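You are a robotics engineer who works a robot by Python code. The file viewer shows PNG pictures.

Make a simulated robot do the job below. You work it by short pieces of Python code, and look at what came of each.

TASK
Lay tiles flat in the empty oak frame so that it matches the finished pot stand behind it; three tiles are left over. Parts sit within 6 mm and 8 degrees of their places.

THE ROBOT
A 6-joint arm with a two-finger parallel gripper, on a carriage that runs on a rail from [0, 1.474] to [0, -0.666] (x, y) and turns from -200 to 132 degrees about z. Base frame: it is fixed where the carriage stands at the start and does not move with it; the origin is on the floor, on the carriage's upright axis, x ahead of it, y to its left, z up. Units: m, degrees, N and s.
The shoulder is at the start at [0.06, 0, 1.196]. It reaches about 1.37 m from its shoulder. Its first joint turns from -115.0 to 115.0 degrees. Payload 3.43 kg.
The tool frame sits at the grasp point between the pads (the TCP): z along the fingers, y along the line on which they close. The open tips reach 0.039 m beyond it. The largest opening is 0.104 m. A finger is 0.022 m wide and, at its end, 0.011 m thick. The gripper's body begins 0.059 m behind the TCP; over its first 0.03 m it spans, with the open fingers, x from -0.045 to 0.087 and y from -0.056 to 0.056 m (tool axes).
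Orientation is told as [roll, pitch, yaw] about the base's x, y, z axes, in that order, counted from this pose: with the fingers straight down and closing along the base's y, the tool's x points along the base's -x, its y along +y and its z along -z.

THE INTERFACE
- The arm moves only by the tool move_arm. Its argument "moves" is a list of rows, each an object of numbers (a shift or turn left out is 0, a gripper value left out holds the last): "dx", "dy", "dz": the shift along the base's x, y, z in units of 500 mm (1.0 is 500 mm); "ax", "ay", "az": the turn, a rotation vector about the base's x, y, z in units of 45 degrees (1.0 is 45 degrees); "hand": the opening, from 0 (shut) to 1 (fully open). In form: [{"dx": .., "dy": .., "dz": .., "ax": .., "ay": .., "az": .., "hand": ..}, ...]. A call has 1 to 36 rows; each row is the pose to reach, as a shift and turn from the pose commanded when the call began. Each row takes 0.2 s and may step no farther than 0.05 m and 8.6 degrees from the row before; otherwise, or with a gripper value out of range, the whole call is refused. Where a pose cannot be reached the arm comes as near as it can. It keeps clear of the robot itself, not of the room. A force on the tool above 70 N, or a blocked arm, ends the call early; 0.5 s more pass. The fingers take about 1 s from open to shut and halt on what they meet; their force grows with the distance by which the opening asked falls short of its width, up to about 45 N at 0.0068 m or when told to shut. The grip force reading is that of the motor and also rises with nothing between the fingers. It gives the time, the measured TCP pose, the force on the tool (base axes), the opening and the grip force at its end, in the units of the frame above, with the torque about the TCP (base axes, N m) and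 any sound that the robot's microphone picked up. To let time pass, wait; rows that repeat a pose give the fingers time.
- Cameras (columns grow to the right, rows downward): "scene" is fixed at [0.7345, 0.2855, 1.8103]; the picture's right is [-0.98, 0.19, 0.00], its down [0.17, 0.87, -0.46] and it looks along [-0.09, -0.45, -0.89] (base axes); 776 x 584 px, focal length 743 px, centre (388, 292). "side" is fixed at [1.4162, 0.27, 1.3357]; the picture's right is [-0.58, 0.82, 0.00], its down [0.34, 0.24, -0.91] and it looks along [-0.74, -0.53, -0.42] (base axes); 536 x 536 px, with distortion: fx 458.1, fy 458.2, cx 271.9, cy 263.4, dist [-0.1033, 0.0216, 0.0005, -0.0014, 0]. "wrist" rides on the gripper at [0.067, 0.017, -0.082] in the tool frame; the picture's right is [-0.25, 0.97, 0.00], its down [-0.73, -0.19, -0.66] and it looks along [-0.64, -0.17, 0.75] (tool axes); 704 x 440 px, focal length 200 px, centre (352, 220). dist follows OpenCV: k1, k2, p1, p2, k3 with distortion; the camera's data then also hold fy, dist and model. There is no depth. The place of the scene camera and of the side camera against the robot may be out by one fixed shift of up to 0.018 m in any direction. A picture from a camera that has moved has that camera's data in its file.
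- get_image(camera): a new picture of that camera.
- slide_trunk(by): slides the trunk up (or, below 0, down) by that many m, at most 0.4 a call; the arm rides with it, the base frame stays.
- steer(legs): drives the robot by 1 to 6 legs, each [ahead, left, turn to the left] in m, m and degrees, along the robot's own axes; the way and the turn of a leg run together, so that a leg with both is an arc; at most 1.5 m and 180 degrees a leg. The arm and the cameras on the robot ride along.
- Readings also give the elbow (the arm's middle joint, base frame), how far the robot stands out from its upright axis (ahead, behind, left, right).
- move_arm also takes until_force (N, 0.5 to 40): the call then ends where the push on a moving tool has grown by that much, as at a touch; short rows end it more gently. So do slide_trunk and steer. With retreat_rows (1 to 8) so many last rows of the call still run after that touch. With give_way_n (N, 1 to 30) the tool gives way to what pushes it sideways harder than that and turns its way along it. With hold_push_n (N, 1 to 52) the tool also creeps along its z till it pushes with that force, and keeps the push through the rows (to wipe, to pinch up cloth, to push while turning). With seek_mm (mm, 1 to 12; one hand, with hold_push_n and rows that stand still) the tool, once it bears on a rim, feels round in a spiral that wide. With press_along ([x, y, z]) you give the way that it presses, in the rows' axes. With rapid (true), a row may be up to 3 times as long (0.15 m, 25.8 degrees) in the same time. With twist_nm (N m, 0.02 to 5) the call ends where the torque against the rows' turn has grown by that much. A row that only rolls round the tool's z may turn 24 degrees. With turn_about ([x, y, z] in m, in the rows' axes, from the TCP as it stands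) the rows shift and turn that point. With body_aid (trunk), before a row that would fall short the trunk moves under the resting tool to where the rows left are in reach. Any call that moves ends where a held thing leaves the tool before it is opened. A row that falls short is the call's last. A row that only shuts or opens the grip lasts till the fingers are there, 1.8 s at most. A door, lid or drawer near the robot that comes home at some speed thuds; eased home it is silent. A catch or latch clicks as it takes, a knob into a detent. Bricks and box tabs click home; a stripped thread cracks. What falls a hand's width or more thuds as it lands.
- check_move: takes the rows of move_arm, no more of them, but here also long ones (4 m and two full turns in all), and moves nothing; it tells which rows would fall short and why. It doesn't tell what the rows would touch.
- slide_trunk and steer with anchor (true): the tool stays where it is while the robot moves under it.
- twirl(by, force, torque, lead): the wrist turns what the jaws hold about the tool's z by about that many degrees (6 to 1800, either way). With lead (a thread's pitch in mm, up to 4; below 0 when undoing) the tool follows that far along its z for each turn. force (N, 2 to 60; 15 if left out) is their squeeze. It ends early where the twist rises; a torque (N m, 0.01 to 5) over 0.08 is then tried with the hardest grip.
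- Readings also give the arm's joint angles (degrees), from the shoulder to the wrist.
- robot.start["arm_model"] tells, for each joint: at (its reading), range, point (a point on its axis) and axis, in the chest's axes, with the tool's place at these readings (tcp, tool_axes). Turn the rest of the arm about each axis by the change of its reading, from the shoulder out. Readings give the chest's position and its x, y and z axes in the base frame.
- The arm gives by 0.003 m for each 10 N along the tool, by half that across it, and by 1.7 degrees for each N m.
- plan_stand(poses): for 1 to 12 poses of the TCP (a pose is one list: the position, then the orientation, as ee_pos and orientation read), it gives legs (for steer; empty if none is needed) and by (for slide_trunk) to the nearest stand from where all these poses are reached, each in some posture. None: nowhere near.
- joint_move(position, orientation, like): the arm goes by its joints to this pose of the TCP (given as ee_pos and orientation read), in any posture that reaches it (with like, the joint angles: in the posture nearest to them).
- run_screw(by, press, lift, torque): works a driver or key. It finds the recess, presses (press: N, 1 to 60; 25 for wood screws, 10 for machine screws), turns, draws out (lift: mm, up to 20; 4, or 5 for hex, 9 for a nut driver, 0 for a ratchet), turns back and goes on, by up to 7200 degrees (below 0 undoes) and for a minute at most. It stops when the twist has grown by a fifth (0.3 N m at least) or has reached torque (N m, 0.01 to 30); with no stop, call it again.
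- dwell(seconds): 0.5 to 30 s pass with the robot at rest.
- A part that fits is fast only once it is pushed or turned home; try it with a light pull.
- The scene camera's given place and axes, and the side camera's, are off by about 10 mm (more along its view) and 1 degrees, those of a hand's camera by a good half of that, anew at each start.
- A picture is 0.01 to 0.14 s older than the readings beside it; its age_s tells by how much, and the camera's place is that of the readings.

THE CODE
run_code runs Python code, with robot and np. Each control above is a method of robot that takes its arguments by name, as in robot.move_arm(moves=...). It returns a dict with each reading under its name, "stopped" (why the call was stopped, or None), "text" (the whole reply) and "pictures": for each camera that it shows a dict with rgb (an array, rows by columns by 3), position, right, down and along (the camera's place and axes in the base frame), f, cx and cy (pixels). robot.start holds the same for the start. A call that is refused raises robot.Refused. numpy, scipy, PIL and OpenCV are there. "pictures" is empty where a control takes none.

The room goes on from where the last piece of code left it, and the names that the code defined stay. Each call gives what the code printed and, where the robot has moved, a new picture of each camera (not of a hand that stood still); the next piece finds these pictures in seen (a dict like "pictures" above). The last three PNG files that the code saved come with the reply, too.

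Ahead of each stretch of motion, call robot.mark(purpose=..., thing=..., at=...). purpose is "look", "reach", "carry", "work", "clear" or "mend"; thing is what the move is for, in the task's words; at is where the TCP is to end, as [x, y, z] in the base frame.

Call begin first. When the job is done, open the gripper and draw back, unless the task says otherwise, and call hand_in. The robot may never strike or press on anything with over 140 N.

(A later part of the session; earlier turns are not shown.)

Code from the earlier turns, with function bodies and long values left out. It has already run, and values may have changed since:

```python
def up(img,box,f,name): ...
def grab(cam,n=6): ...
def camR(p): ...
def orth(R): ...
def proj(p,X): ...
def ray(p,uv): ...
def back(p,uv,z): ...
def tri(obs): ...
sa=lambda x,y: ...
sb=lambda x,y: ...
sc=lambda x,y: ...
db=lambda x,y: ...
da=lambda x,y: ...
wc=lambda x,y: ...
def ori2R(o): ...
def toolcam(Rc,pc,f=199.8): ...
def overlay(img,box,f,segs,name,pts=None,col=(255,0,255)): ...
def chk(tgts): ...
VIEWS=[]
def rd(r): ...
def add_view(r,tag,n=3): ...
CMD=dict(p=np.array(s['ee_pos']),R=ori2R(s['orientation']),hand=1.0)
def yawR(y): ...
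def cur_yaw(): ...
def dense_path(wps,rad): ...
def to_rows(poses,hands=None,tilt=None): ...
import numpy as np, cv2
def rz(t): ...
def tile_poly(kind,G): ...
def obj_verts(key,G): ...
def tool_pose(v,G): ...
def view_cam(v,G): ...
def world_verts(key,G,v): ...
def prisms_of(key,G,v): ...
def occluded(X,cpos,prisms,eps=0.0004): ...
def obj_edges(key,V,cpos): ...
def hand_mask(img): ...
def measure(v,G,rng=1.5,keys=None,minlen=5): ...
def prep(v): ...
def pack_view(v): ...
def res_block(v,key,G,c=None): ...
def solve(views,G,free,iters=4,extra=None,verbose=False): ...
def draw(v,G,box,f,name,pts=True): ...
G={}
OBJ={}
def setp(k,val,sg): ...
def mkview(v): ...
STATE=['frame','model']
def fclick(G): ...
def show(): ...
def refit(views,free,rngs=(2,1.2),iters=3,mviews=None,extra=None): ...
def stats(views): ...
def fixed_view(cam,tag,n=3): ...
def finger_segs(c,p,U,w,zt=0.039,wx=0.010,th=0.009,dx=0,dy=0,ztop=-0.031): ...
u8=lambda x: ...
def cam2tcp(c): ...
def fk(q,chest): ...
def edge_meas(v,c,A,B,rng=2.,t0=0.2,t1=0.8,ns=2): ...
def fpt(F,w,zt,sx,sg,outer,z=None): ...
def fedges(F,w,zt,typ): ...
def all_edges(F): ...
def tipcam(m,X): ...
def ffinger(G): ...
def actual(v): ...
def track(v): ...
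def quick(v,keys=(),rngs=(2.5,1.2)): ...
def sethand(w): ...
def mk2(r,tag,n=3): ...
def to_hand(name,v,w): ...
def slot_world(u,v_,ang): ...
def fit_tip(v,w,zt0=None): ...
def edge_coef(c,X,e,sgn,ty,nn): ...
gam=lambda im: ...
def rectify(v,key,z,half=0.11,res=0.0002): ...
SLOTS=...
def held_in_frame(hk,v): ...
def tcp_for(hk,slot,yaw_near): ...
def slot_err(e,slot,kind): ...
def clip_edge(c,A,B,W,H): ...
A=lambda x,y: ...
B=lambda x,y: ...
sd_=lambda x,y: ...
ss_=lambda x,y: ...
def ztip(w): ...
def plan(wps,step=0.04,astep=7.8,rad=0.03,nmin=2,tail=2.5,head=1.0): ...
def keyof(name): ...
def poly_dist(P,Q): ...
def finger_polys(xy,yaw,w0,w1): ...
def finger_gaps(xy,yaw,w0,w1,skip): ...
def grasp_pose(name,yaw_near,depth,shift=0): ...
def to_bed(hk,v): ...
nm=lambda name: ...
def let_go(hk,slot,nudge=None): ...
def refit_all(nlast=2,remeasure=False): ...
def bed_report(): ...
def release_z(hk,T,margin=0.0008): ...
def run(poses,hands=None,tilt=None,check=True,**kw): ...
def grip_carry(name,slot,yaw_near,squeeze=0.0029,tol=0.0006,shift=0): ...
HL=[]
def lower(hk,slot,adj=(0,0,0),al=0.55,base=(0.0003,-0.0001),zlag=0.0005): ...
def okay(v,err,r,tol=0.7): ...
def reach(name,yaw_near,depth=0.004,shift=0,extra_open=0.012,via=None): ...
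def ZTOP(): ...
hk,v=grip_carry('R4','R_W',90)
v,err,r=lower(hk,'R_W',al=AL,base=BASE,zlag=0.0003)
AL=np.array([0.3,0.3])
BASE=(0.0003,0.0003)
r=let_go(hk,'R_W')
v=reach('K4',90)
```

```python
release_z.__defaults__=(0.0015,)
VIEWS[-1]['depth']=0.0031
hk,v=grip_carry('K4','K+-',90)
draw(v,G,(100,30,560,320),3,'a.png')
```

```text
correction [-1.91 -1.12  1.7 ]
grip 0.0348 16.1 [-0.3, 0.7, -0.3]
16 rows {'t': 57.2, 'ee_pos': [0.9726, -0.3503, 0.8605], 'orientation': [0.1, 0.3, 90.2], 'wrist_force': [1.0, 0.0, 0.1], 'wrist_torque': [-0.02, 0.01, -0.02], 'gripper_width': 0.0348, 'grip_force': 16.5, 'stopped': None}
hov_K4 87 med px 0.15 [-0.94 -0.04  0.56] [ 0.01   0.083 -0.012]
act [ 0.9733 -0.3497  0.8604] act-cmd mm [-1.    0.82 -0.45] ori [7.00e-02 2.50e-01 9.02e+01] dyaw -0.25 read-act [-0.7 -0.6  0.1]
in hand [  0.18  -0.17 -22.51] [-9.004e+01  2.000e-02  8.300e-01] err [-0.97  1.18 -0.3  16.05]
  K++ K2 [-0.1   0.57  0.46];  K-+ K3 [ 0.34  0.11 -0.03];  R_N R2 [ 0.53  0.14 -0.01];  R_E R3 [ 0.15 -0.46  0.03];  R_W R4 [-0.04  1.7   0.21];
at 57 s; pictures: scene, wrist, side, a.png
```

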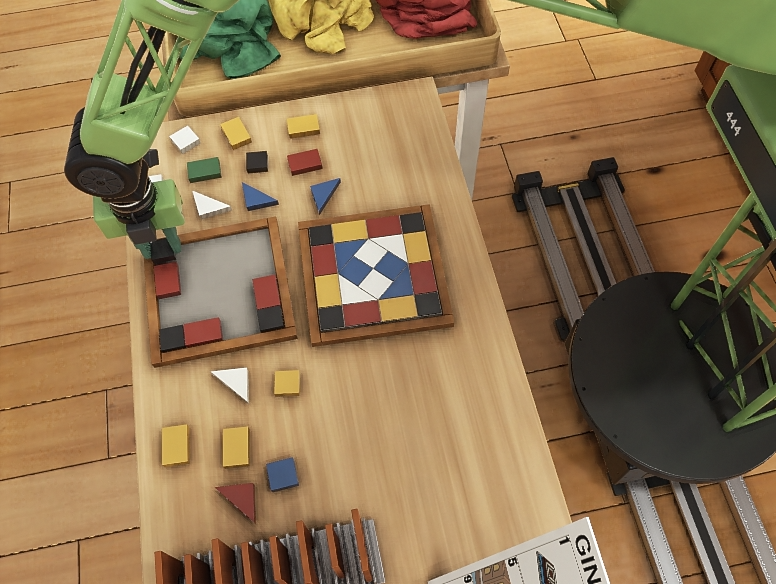

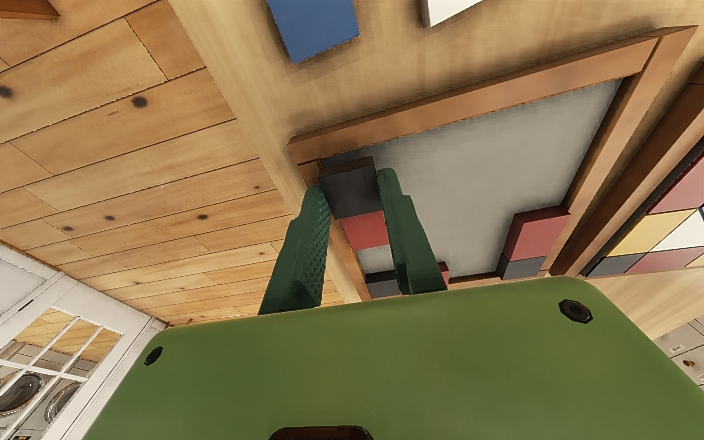

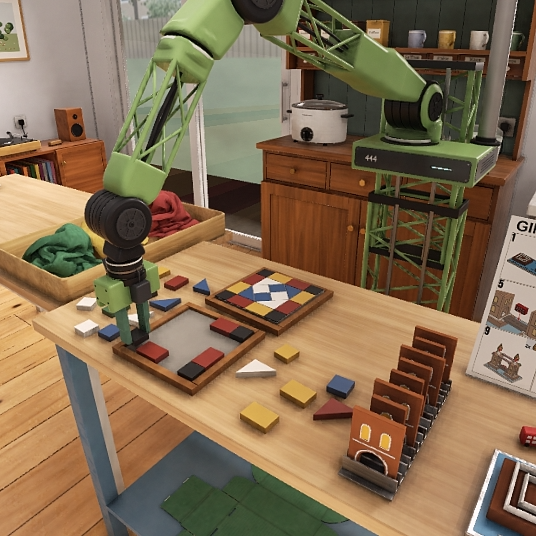

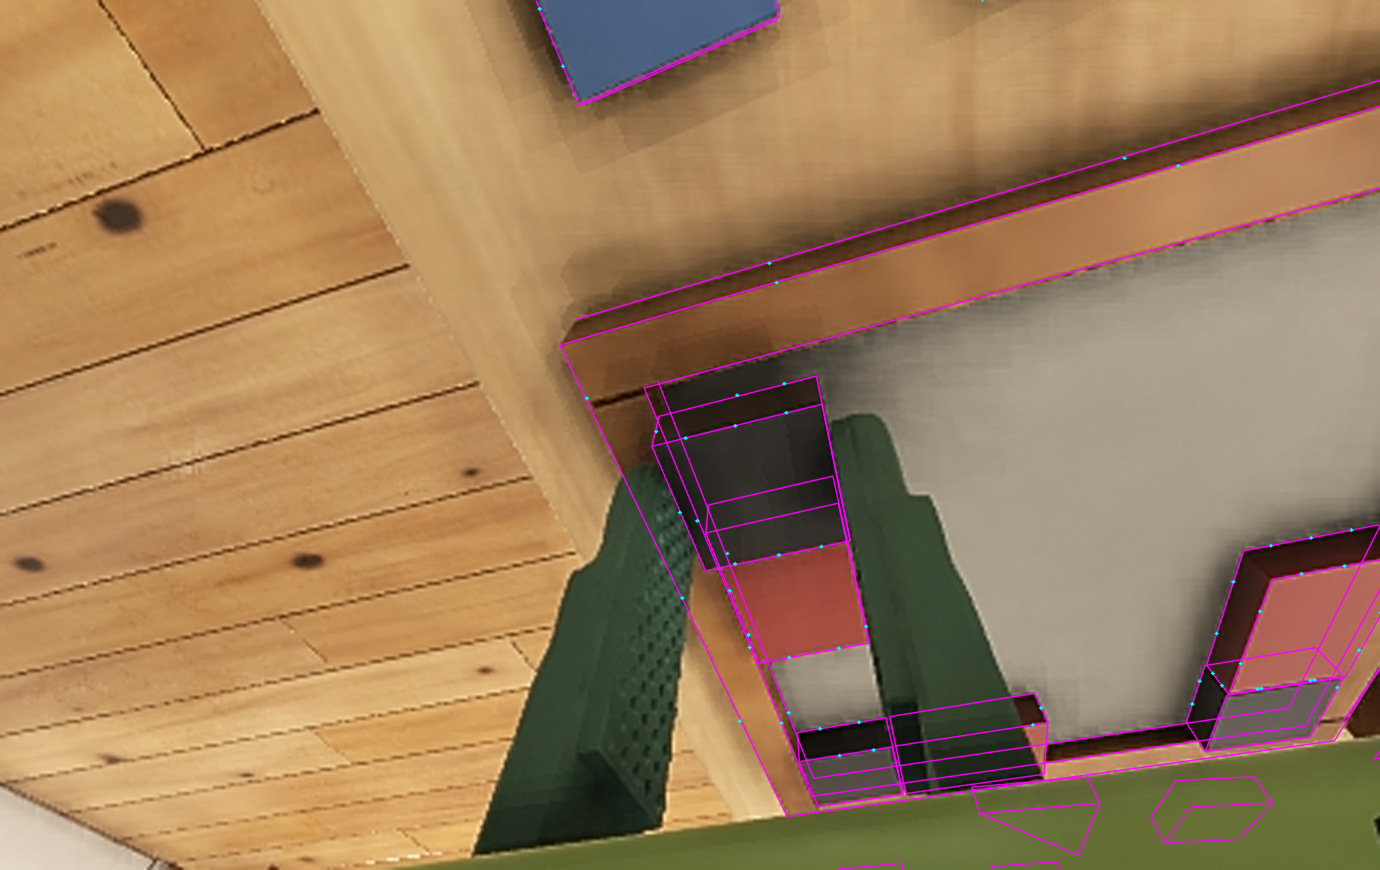

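```python
def lower(hk,slot,adj=(0,0,0),al=None,base=None,zlag=0.0005):
    al=AL if al is None else al; base=BASE if base is None else base
    v=VIEWS[-1]; kind=OBJ[hk]['kind']; sl=np.array(SLOTS[slot])+adj
    p,e=actual(v); d=p-CMD['p']; dy=e[2]-cur_yaw(); c0=CMD['p'].copy()
    dp=al*d[:2]+(1-al)*np.array(base); d1=0.75*d[:2]+0.25*np.array(base)
    T=tcp_for(hk,sl,cur_yaw()); zr,gaps=release_z(hk,T)
    print('release over bed by',round((zr-T[2])*1000,2),[(g[0],float(g[1])) for g in gaps])
    z0=CMD['p'][2]; z1=zr-zlag; n=6 if z0-z1>0.012 else 5
    fr=[0.05,0.16,0.38,0.66,0.89,1] if n==6 else [0.07,0.23,0.53,0.84,1]
    P=np.array([np.r_[T[:2]-(d1+(dp-d1)*f),z0+(z1-z0)*f,T[3]-0.5*dy] for f in fr])
    r=run(P,until_force=3.5); v=mk2(r,'in_'+OBJ[hk]['name']); quick(v,[],rngs=(3,1.2)); print(len(P),'rows',rd(r)); stats([v]); d2=track(v)
    HL.append((d,CMD['p']-c0,d2))
    err=slot_err(held_in_frame(hk,v),sl,kind); print('err',err); v['zr']=(zr-T[2])*1000
    return v,err,r
v,err,r=lower(hk,'K+-',adj=(0,-0.0001,0),zlag=0.0)
if okay(v,err,r,0.9):
    r=let_go(hk,'K+-'); print(rd(r))
    v=reach('Y3',90,depth=0.0035)
draw(v,G,(0,0,704,330),2,'a.png')
```

```text
release over bed by 0.3 [('frame', -10.7)]
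STOPPED stopped in row 6: the force on the tool changed by as much as was aske
6 rows {'t': 59.3, 'ee_pos': [0.9736, -0.3512, 0.8439], 'orientation': [0.1, 0.0, 90.6], 'wrist_force': [0.2, 0.8, 0.2], 'wrist_torque': [0.0, 0.01, 0.02], 'gripper_width': 0.0348, 'grip_force': 16.4, 'stopped': "stopped in row 6: the force on the tool changed by as much as was asked; the commanded pose now lies on the row's line, as far along as the tool got"}
in_K4 70 med px 0.17 [-0.45  0.7  -1.6 ] [ 0.105  0.064 -0.057]
act [ 0.9743 -0.351   0.8437] act-cmd mm [-0.07  0.44 -0.9 ] ori [6.000e-02 6.000e-02 9.059e+01] dyaw -0.02 read-act [-0.7 -0.2  0.2]
err [-0.   -0.04  0.09 -0.6 ]
{'t': 59.9, 'ee_pos': [0.9736, -0.3512, 0.844], 'orientation': [0.1, 0.0, 90.6], 'wrist_force': [0.3, 0.6, 0.5], 'wrist_torque': [0.02, 0.0, 0.03], 'gripper_width': 0.0381, 'grip_force': 0.0, 'stopped': None}
grasp [ 9.82800e-01 -4.78000e-02  8.34600e-01  8.61732e+01] finger gaps []
13 rows {'t': 62.8, 'ee_pos': [0.9837, -0.0466, 0.8346], 'orientation': [-0.1, -0.1, 86.2], 'wrist_force': [1.0, 0.0, -0.1], 'wrist_torque': [-0.01, -0.01, 0.02], 'gripper_width': 0.0468, 'grip_force': 0.0, 'stopped': None}
at_Y3 80 med px 0.11 [-0.65  0.18  0.91] [-0.026 -0.008  0.017]
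act [ 0.9837 -0.047   0.8331] act-cmd mm [ 0.88  0.77 -1.12] ori [-0.15 -0.11 86.21] dyaw 0.03 read-act [0.  0.4 1.5]
tile in hand frame [ -0.87   0.88 -21.08] depth when shut 5.02
at 63 s; pictures: scene, wrist, side, a.png
```

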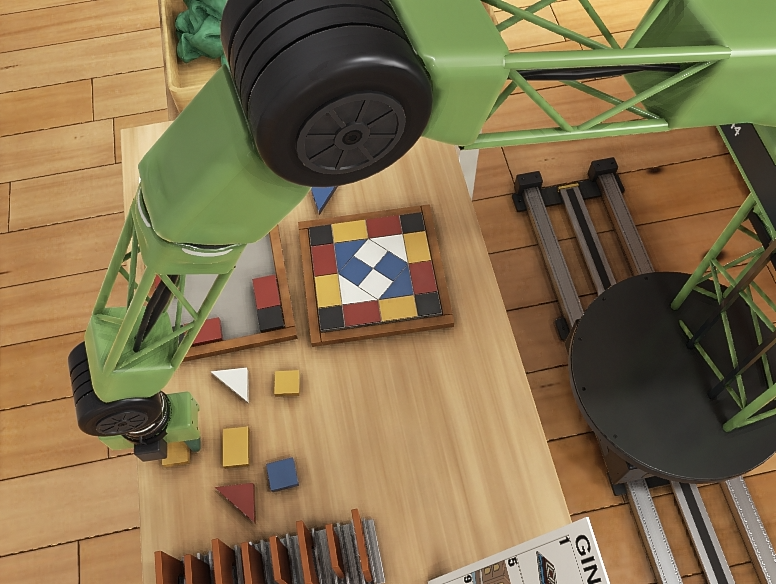

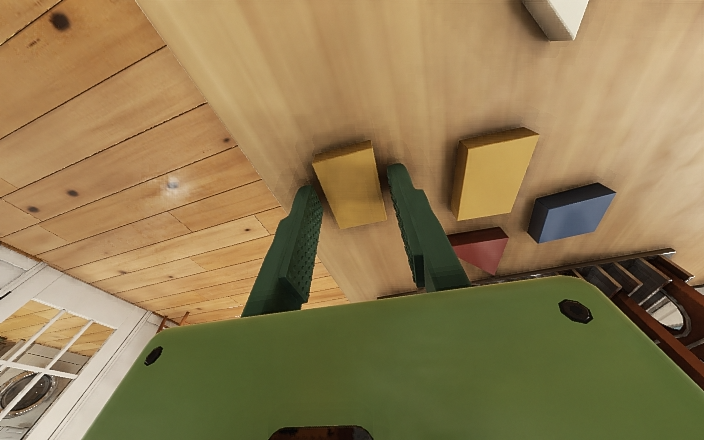

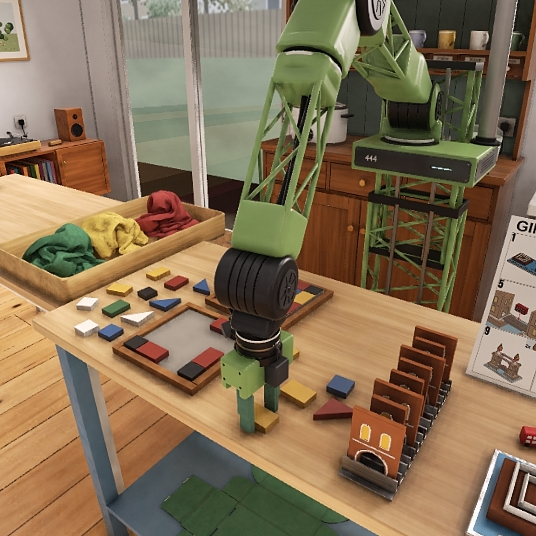

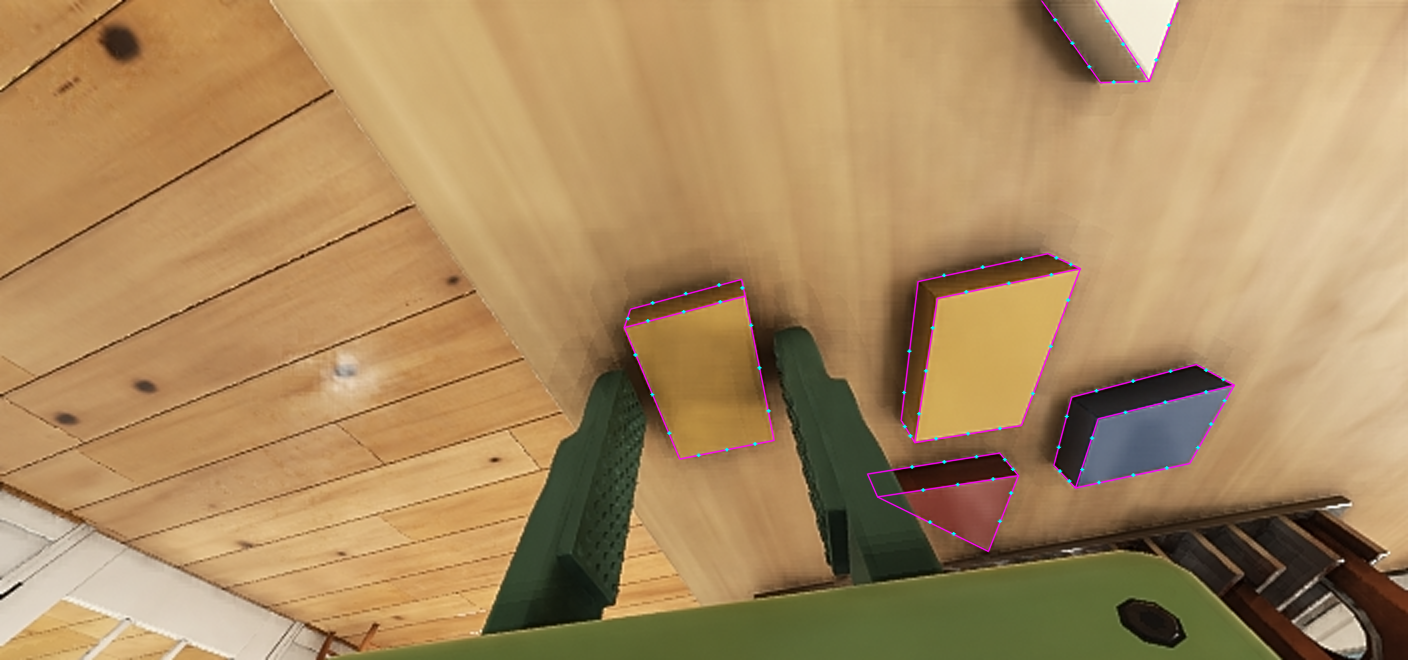

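```python
CMD['p'][2]-=0.0009
_lower=lower
def lower(*a,**k):
    v,err,r=_lower(*a,**k)
    if r['stopped']: CMD['p'][2]=actual(v)[0][2]
    return v,err,r
def nb_gaps(hk,v=None,slot=None):
    """gaps of the held tile (as seen in v, or at a slot) to the laid tiles and the rim, mm"""
    if v is not None: P=world_verts(hk,G,v); P=P[len(P)//2:,:2]
    else:
        tg=slot_world(*slot); P=tile_poly(OBJ[hk]['kind'],G)@rz(np.radians(tg[2])).T+tg[:2]
    out={}
    for k in STATE:
        if OBJ[k].get('on')=='bed' and k!=hk:
            Q=obj_verts(k,G); g=poly_dist(P,Q[:len(Q)//2,:2])
            if g<0.004: out[OBJ[k]['name']]=round(float(g)*1000,2)
    f=G['frame']; L=(P-f[:2])@rz(f[2]); g=G['Ib'][0]-np.abs(L).max(0)
    for a,x in zip('uv',g):
        if x<0.004: out['rim_'+a]=round(float(x)*1000,2)
    return out
hk,v=grip_carry('Y3','Y_E',90)
print(nb_gaps(hk,v),nb_gaps(hk,slot=SLOTS['Y_E']))
draw(v,G,(100,30,560,320),3,'a.png')
```

```text
correction [-0.88 -0.77  1.52]
grip 0.0347 16.7 [-0.2, 0.3, 0.2]
11 rows {'t': 66.1, 'ee_pos': [0.9735, -0.2515, 0.8622], 'orientation': [0.2, -0.2, 90.2], 'wrist_force': [0.7, -0.8, -0.8], 'wrist_torque': [0.0, -0.04, 0.01], 'gripper_width': 0.0347, 'grip_force': 16.4, 'stopped': None}
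hov_Y3 133 med px 0.13 [ 0.45 -0.47  0.55] [ 0.039  0.016 -0.015]
act [ 0.9738 -0.2517  0.8622] act-cmd mm [ 0.34 -0.66  1.81] ori [ 9.00e-02 -2.00e-01  9.02e+01] dyaw -0.26 read-act [-0.3  0.2 -0. ]
in hand [ -0.31  -0.08 -21.92] [ 0.12  0.27 -0.29] err [ 0.18 -0.87 -0.14 18.45]
  K++ K2 [-0.13  0.55  0.44];  K-+ K3 [ 0.34  0.09 -0.03];  R_N R2 [0.46 0.14 0.03];  R_E R3 [ 0.11 -0.37  0.11];  R_W R4 [-0.11  1.63  0.26];  K+- K4 [-0.14 -0.38 -0.13];
{'K2': 3.04, 'R2': 2.79, 'R3': 1.47, 'rim_u': 0.48} {'K2': 2.32, 'R2': 2.07, 'R3': 2.28, 'rim_u': 0.65}
at 66 s; pictures: scene, wrist, side, a.png
```

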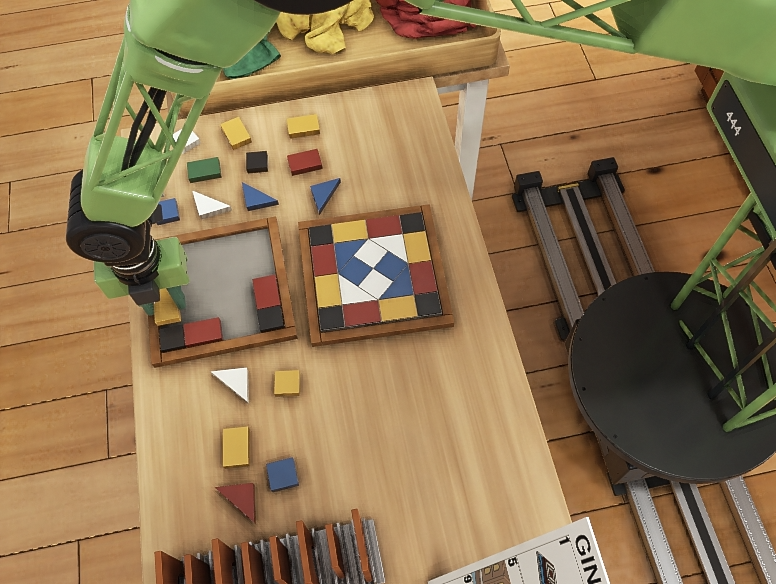

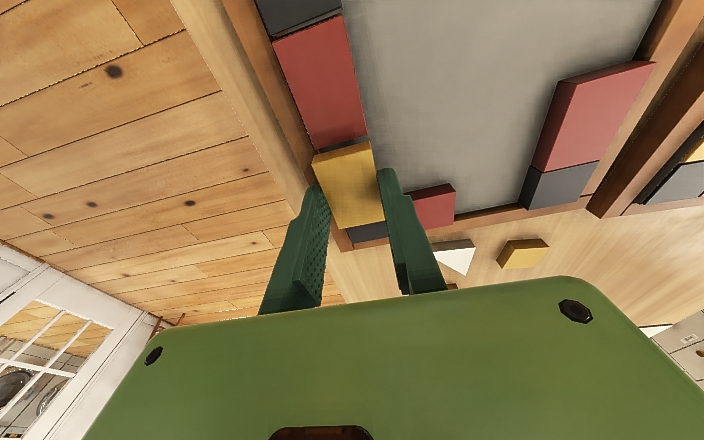

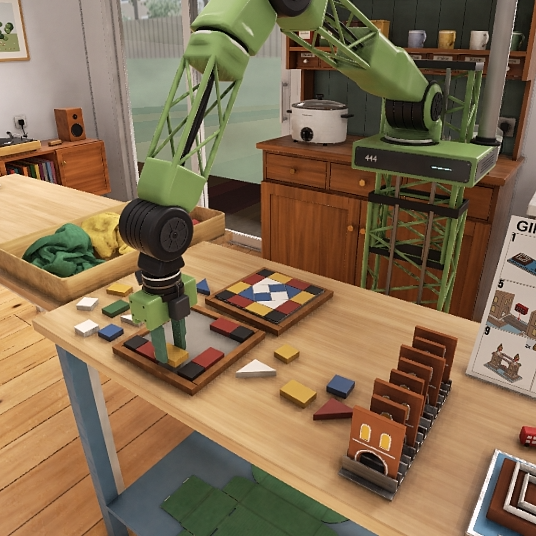

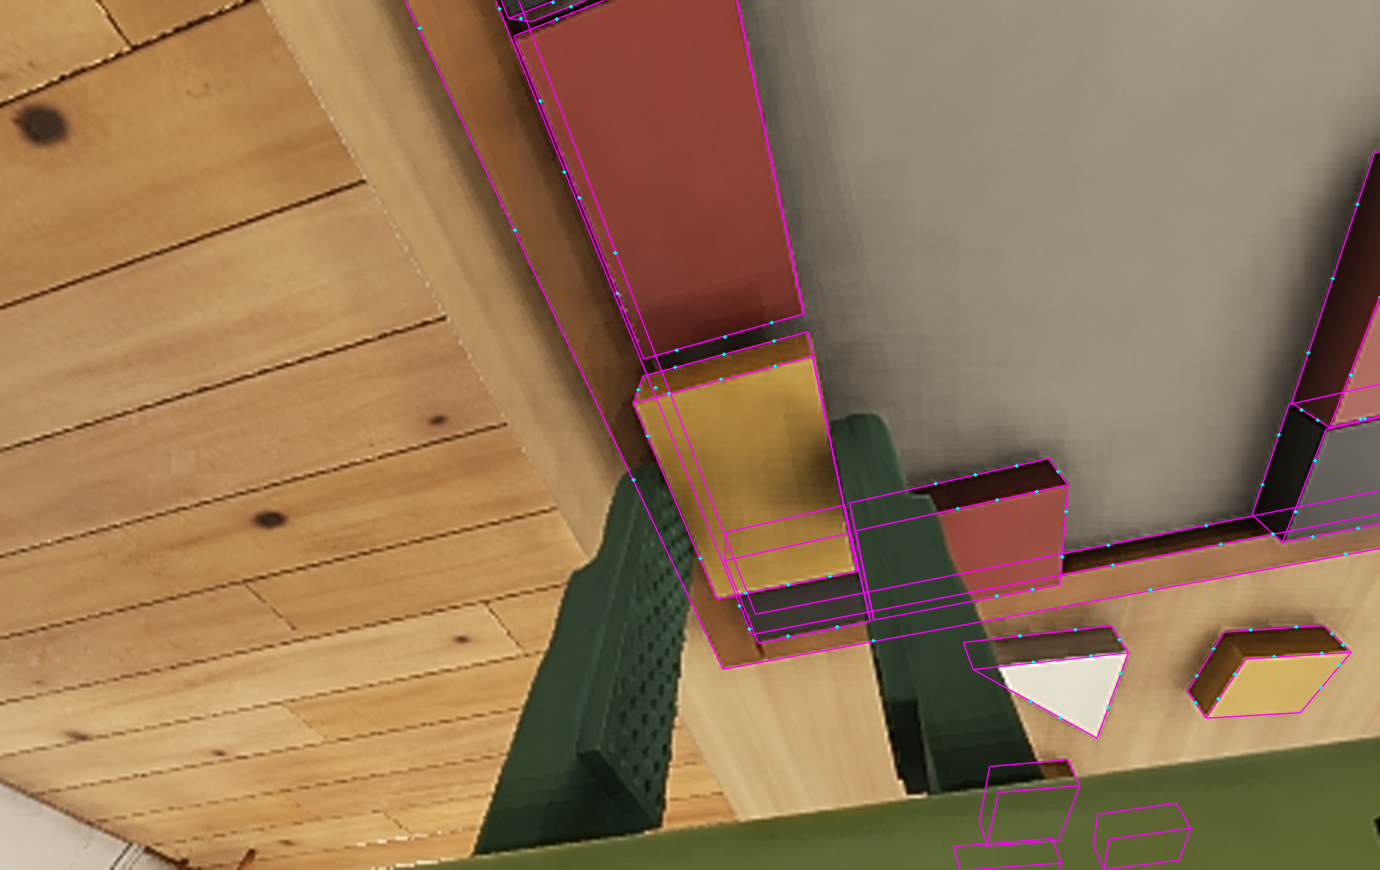

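```python
v,err,r=lower(hk,'Y_E',zlag=0.0005)
if okay(v,err,r,1.0):
    r=let_go(hk,'Y_E'); print(rd(r))
    v=reach('Y4',90,depth=0.0035)
draw(v,G,(0,0,704,330),2,'a.png')
```

```text
release over bed by 0.61 [('frame', -10.9)]
6 rows {'t': 67.8, 'ee_pos': [0.972, -0.2507, 0.8455], 'orientation': [0.2, -0.2, 90.2], 'wrist_force': [-0.6, -0.4, -0.6], 'wrist_torque': [0.0, 0.0, 0.03], 'gripper_width': 0.0347, 'grip_force': 16.6, 'stopped': None}
in_Y3 128 med px 0.19 [ 0.96 -0.73 -0.  ] [0.045 0.009 0.019]
act [ 0.9727 -0.251   0.8446] act-cmd mm [-0.59 -0.25  0.74] ori [ 0.14 -0.18 90.2 ] dyaw -0.32 read-act [-0.7  0.3  0.9]
err [-0.95 -0.18 -0.14  0.85]
{'t': 68.6, 'ee_pos': [0.9721, -0.2507, 0.8451], 'orientation': [0.2, -0.2, 90.6], 'wrist_force': [0.4, -0.2, -0.5], 'wrist_torque': [0.0, 0.01, -0.01], 'gripper_width': 0.0381, 'grip_force': 0.1, 'stopped': None}
grasp [ 9.01200e-01 -2.79000e-02  8.34600e-01  8.40437e+01] finger gaps []
11 rows {'t': 71.1, 'ee_pos': [0.9008, -0.0263, 0.8347], 'orientation': [0.0, 0.2, 84.2], 'wrist_force': [0.2, -0.2, -0.6], 'wrist_torque': [0.0, -0.05, -0.03], 'gripper_width': 0.046, 'grip_force': 0.1, 'stopped': None}
at_Y4 42 med px 0.11 [-1.41 -0.72 -0.07] [0.03  0.004 0.001]
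act [ 0.9005 -0.0264  0.8352] act-cmd mm [-0.72  1.49  1.03] ori [-0.23  0.14 84.03] dyaw -0.02 read-act [ 0.3  0.1 -0.5]
tile in hand frame [ -1.35  -0.77 -23.23] depth when shut 2.87
at 71 s; pictures: scene, wrist, side, a.png
```

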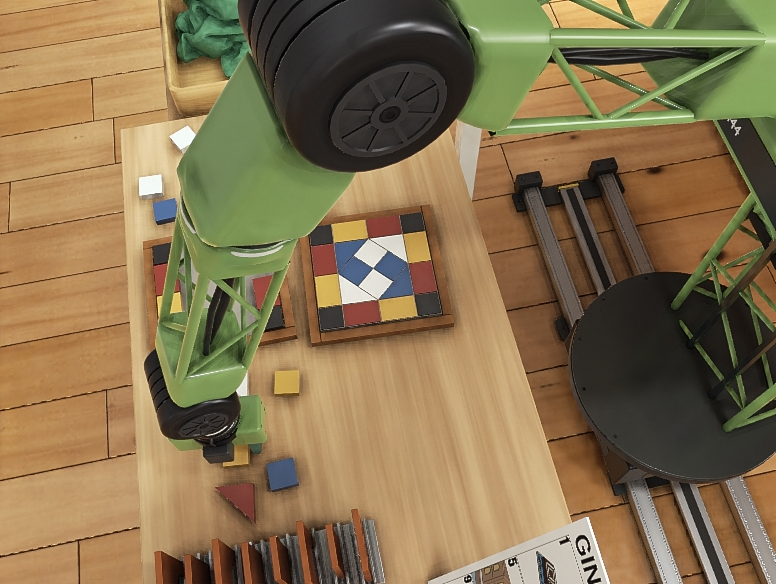

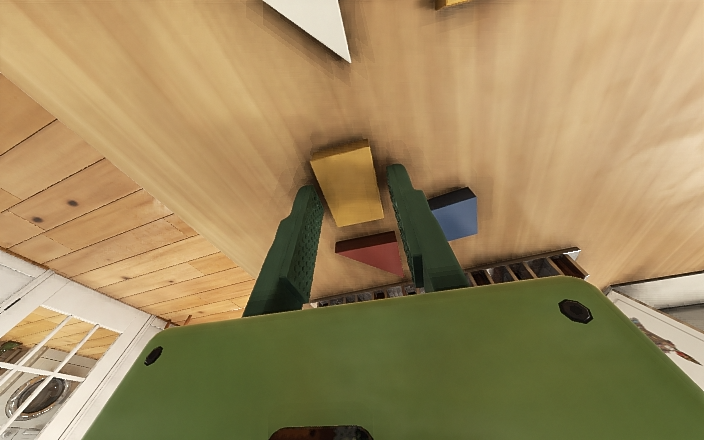

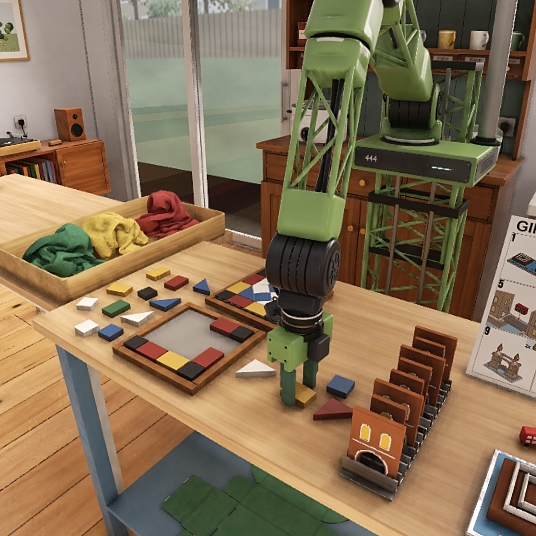

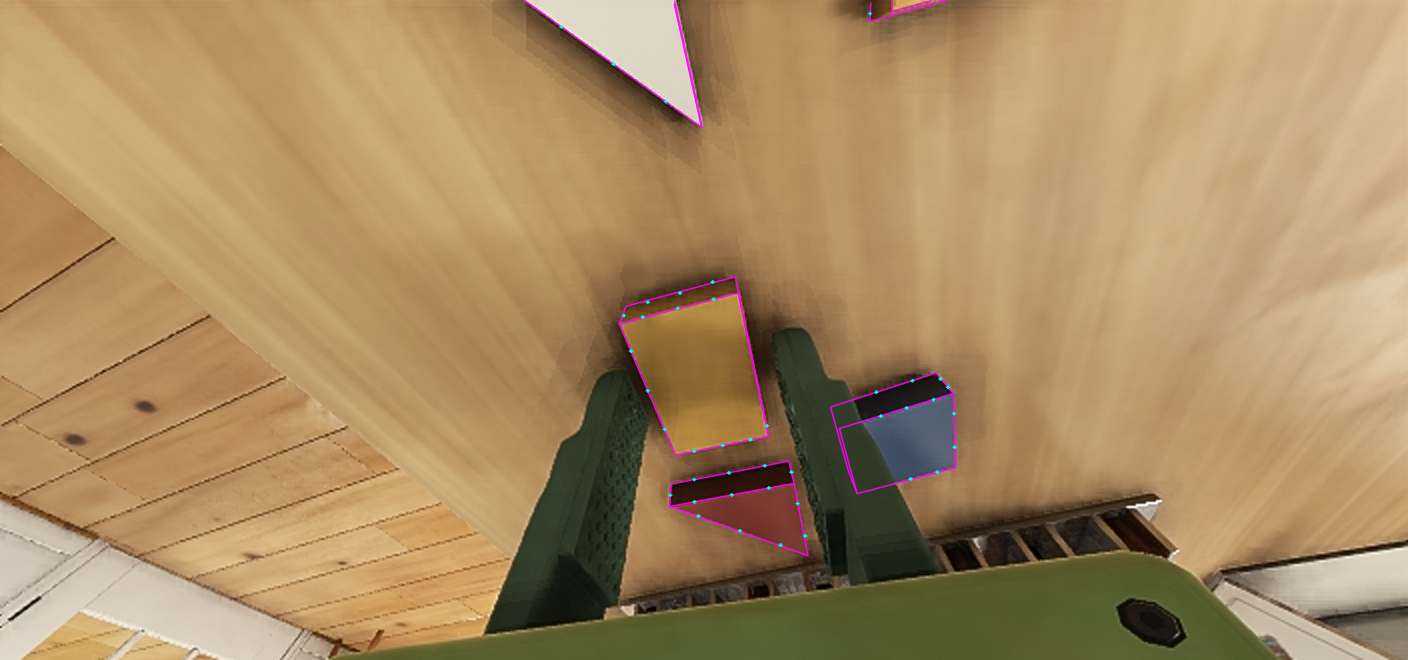

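```python
hk,v=grip_carry('Y4','Y_N',0)
print(nb_gaps(hk,v),nb_gaps(hk,slot=SLOTS['Y_N']))
draw(v,G,(100,30,560,320),3,'a.png')
```

```text
correction [ 0.72 -1.49 -0.63]
grip 0.0348 16.1 [-0.1, 0.6, -1.0]
15 rows {'t': 75.0, 'ee_pos': [0.8745, -0.2053, 0.8595], 'orientation': [0.0, 0.1, 0.3], 'wrist_force': [0.9, 0.4, -0.3], 'wrist_torque': [-0.02, -0.01, 0.02], 'gripper_width': 0.0348, 'grip_force': 15.8, 'stopped': None}
hov_Y4 218 med px 0.12 [ 0.13 -0.37  0.19] [ 0.047  0.05  -0.007]
act [ 0.8751 -0.2058  0.8605] act-cmd mm [1.75 0.72 0.05] ori [-0.08  0.08  0.29] dyaw -0.18 read-act [-0.6  0.5 -1. ]
in hand [ -0.3   -0.07 -21.41] [-0.16  0.38 -0.69] err [ 1.2   0.56 -0.32 17.34]
  K++ K2 [-0.16  0.51  0.47];  K-+ K3 [0.32 0.02 0.06];  R_N R2 [0.44 0.11 0.02];  R_E R3 [ 0.06 -0.34  0.27];  R_W R4 [-0.08  1.58  0.12];  K+- K4 [-0.05 -0.37 -0.47];  Y_E Y3 [-0.66  0.19  0.26];
{'R2': 0.95, 'K3': 2.8, 'R4': 3.28, 'rim_v': -0.12} {'R2': 2.38, 'K3': 1.56, 'R4': 2.03, 'rim_v': 0.65}
at 75 s; pictures: scene, wrist, side, a.png
```

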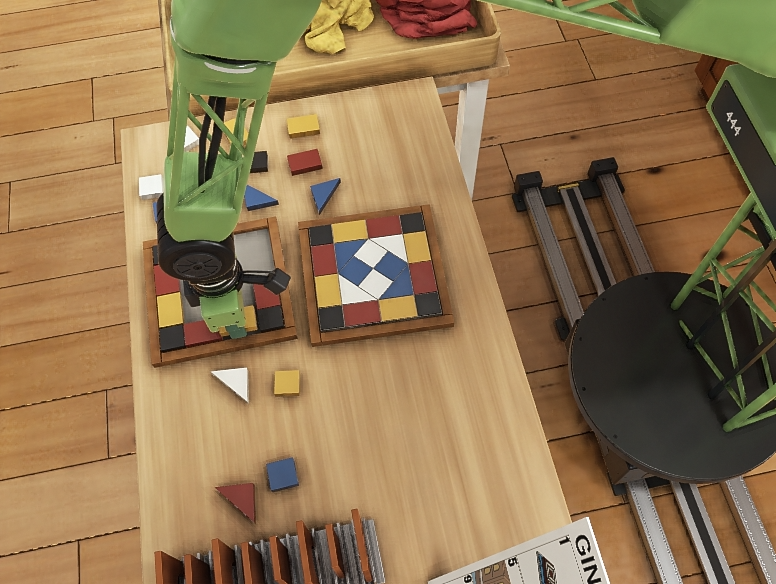

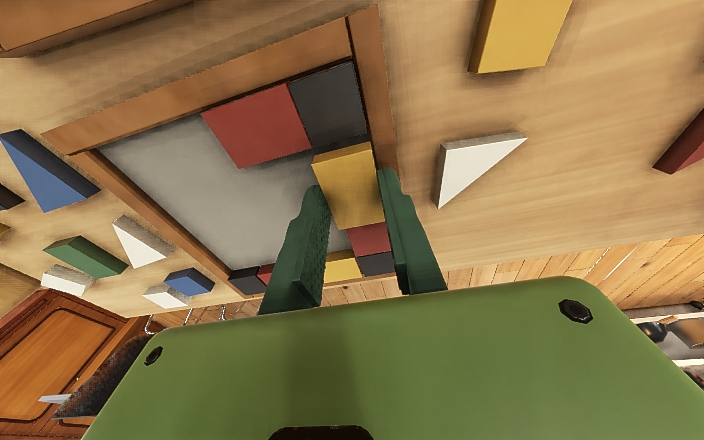

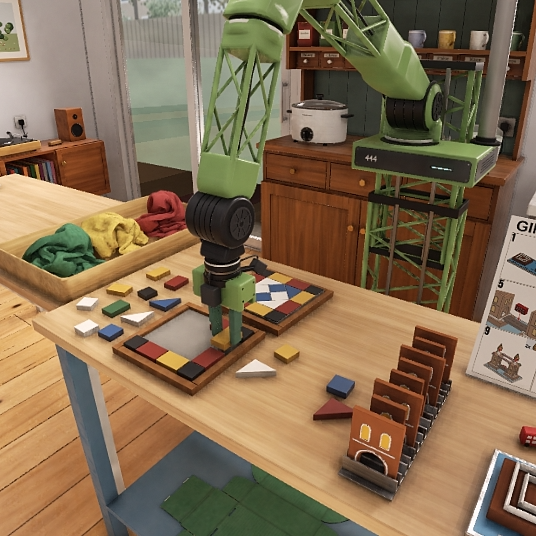

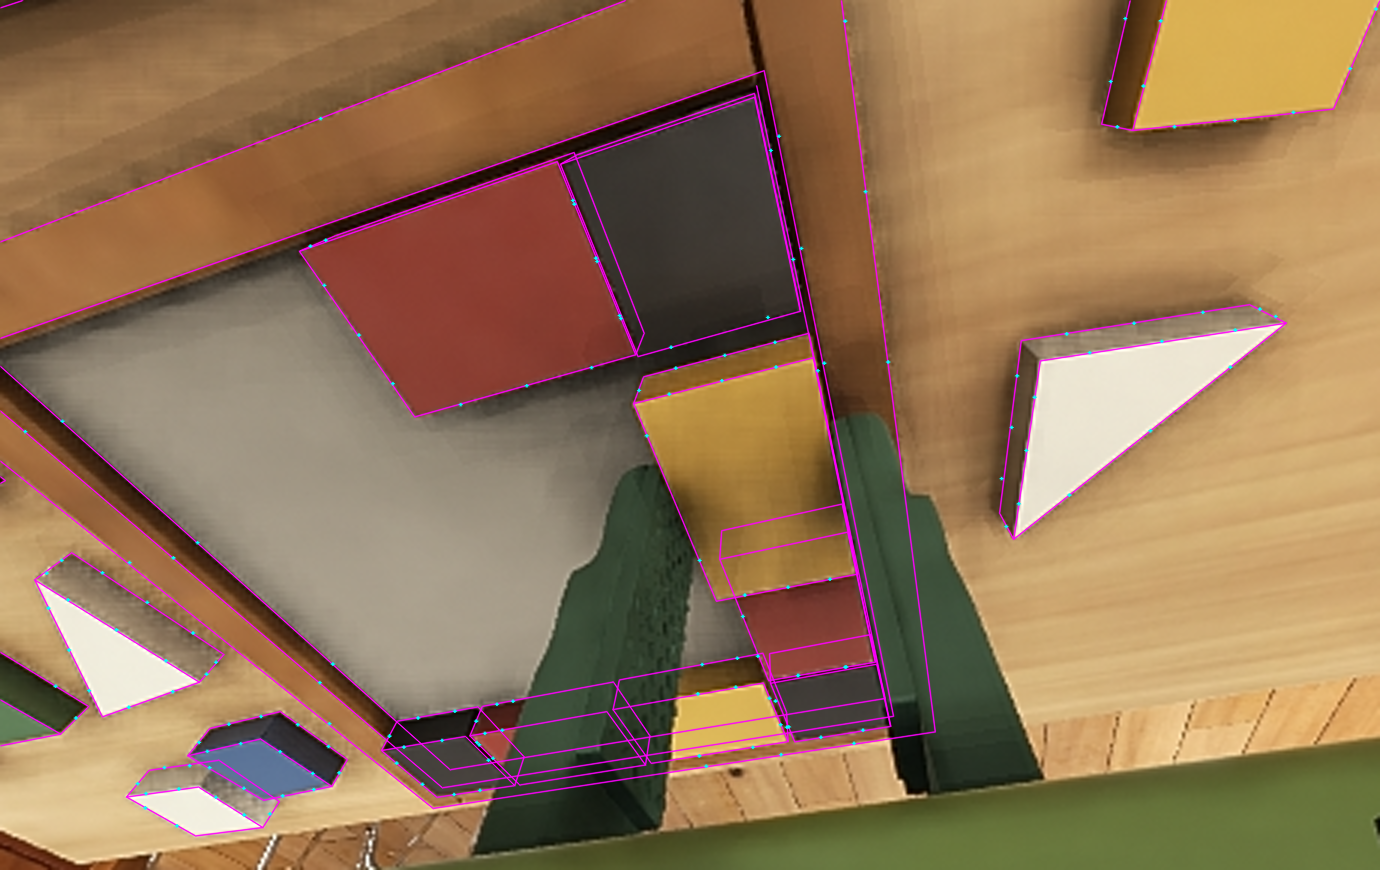

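```python
BASE=(0.0001,0.0002)
v,err,r=lower(hk,'Y_N',adj=(0.0003,0.0001,0),zlag=0.0003)
if okay(v,err,r,1.2) and err[1]>-0.7:
    r=let_go(hk,'Y_N'); print(rd(r))
    v=reach('B2',0,depth=0.004)
draw(v,G,(0,0,704,330),2,'a.png')
```

```text
release over bed by 1.12 [('frame', -11.1)]
6 rows {'t': 76.6, 'ee_pos': [0.875, -0.2058, 0.8427], 'orientation': [0.0, 0.1, 0.3], 'wrist_force': [0.8, 0.5, -0.5], 'wrist_torque': [-0.02, 0.02, 0.03], 'gripper_width': 0.0348, 'grip_force': 16.2, 'stopped': None}
in_Y4 193 med px 0.14 [0.24 0.59 0.81] [ 0.023  0.023 -0.042]
act [ 0.8747 -0.2061  0.8439] act-cmd mm [ 1.19  0.59 -0.05] ori [-0.08  0.04  0.37] dyaw -0.26 read-act [ 0.3  0.3 -1.2]
err [ 0.59  0.19 -0.23  0.78]
{'t': 77.4, 'ee_pos': [0.8748, -0.2051, 0.844], 'orientation': [0.1, 0.0, 0.5], 'wrist_force': [-0.5, -0.2, 1.5], 'wrist_torque': [0.01, -0.04, -0.02], 'gripper_width': 0.0379, 'grip_force': 0.1, 'stopped': None}
grasp [0.844  0.0227 0.8344 2.479 ] finger gaps []
11 rows {'t': 80.2, 'ee_pos': [0.8444, 0.0235, 0.8345], 'orientation': [0.1, -0.2, 2.4], 'wrist_force': [0.3, -0.3, 0.7], 'wrist_torque': [0.0, 0.01, -0.02], 'gripper_width': 0.0486, 'grip_force': 0.1, 'stopped': None}
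at_B2 113 med px 0.16 [ 0.33 -1.47  0.43] [ 0.028 -0.031 -0.033]
act [0.8454 0.0238 0.8343] act-cmd mm [1.43 1.1  0.3 ] ori [-0.01 -0.22  2.45] dyaw -0.03 read-act [-1.  -0.3  0.2]
tile in hand frame [ -1.56  -1.04 -22.42] depth when shut 4.1
at 80 s; pictures: scene, wrist, side, a.png
```

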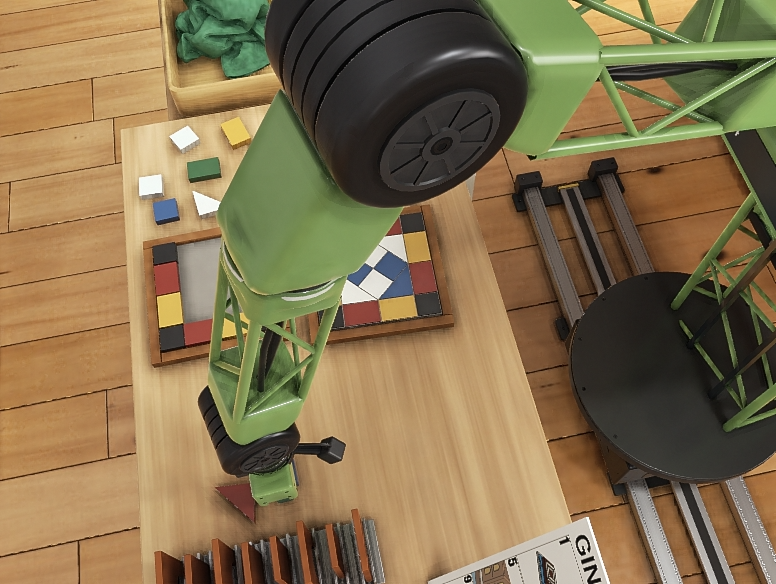

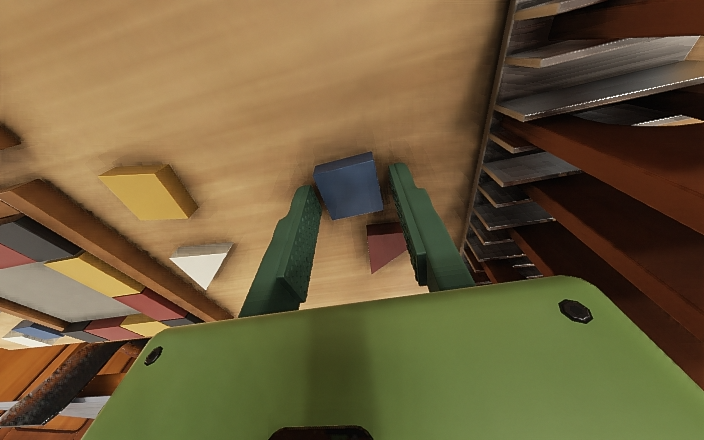

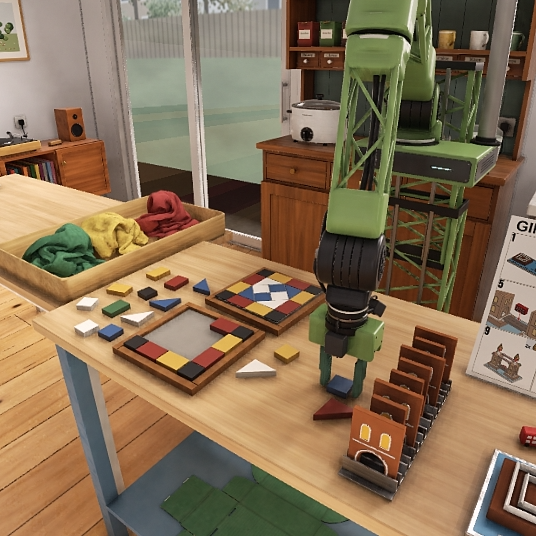

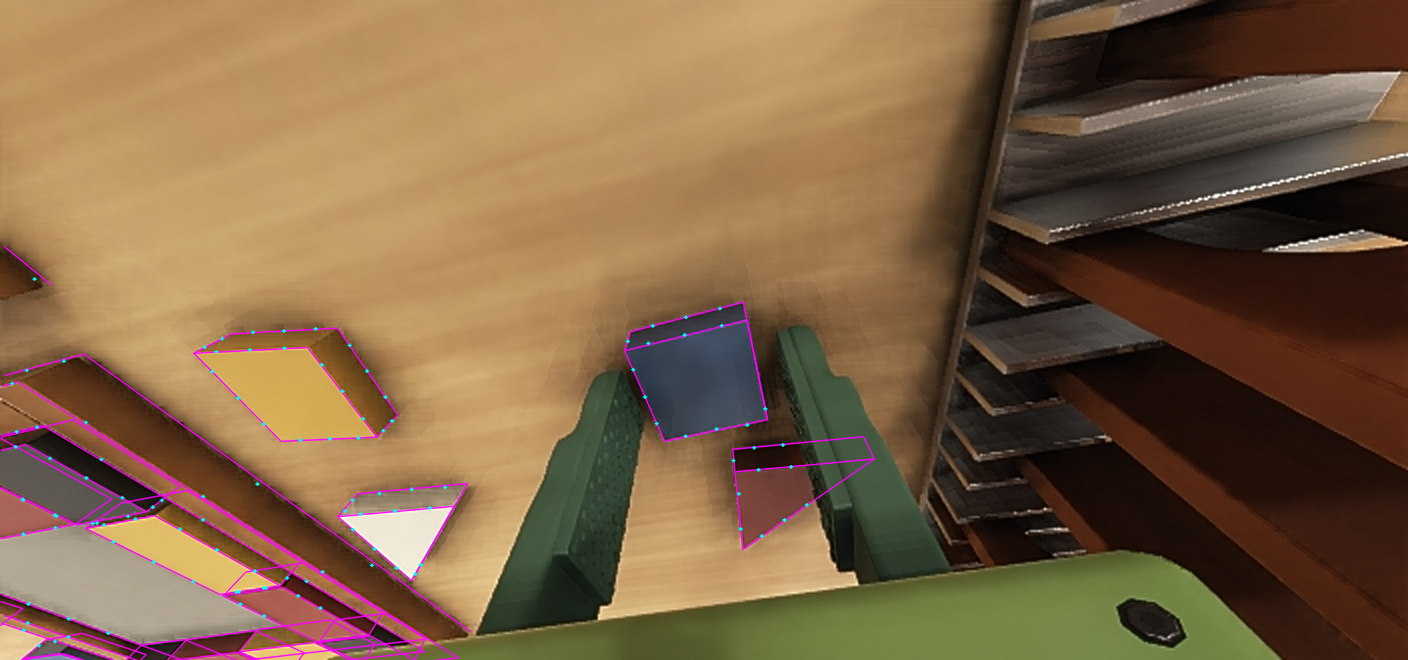

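```python
OFF=np.array([0.0006,0.0004,0.0003])
hk,v=grip_carry('B2','B_W',-45)
print(nb_gaps(hk,v),nb_gaps(hk,slot=SLOTS['B_W'])); show()
draw(v,G,(100,30,560,320),3,'a.png')
```

```text
grip 0.037 13.7 [0.0, -0.8, 0.4]
14 rows {'t': 84.2, 'ee_pos': [0.8735, -0.2805, 0.8616], 'orientation': [0.0, -0.1, -44.5], 'wrist_force': [-0.3, 0.1, -0.4], 'wrist_torque': [-0.02, 0.03, -0.03], 'gripper_width': 0.037, 'grip_force': 13.5, 'stopped': None}
hov_B2 201 med px 0.12 [-0.27 -0.78  0.94] [-0.033  0.072 -0.002]
act [ 0.8746 -0.28    0.8611] act-cmd mm [-0.1   0.47  1.24] ori [-9.00e-02 -3.00e-02 -4.45e+01] dyaw 0.06 read-act [-1.1 -0.5  0.5]
in hand [ -0.95  -0.17 -21.81] [-0.08  0.14 -0.71] err [-0.38 -0.54 -0.03 17.62]
  K++ K2 [-0.22  0.45  0.41];  K-+ K3 [0.27 0.03 0.04];  R_N R2 [ 0.43  0.12 -0.02];  R_E R3 [ 0.07 -0.34  0.31];  R_W R4 [-0.09  1.56  0.12];  K+- K4 [ 0.02 -0.41 -0.46];  Y_E Y3 [-0.78 -0.12  0.  ];  Y_N Y4 [ 0.95  0.23 -0.09];
{'R4': 3.73} {'R4': 3.46}
{'zt': np.float64(799.07), 't': np.float64(12.69), 'a': np.float64(34.37), 'b': np.float64(52.47), 's': np.float64(36.55), 'L': np.float64(51.37), 'O': np.float64(105.79), 'I': np.float64(92.06), 'hr': np.float64(16.81), 'hb': np.float64(9.91), 'Ib': np.float64(90.34)}
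mount [ 2.14 -0.04 -1.46] [-0.312  0.288  0.259]
scene [ 1.96  8.91 -4.18] [-0.576 -0.936 -0.45 ]
side [-1.88 14.14 -6.75] [ 0.155 -0.384  0.041]
wf [-0.00031844 -0.00651757  0.05312855] frame [ 0.9013 -0.2787] 0.44 model [ 0.6639 -0.2556] -3.26
at 84 s; pictures: scene, wrist, side, a.png
```

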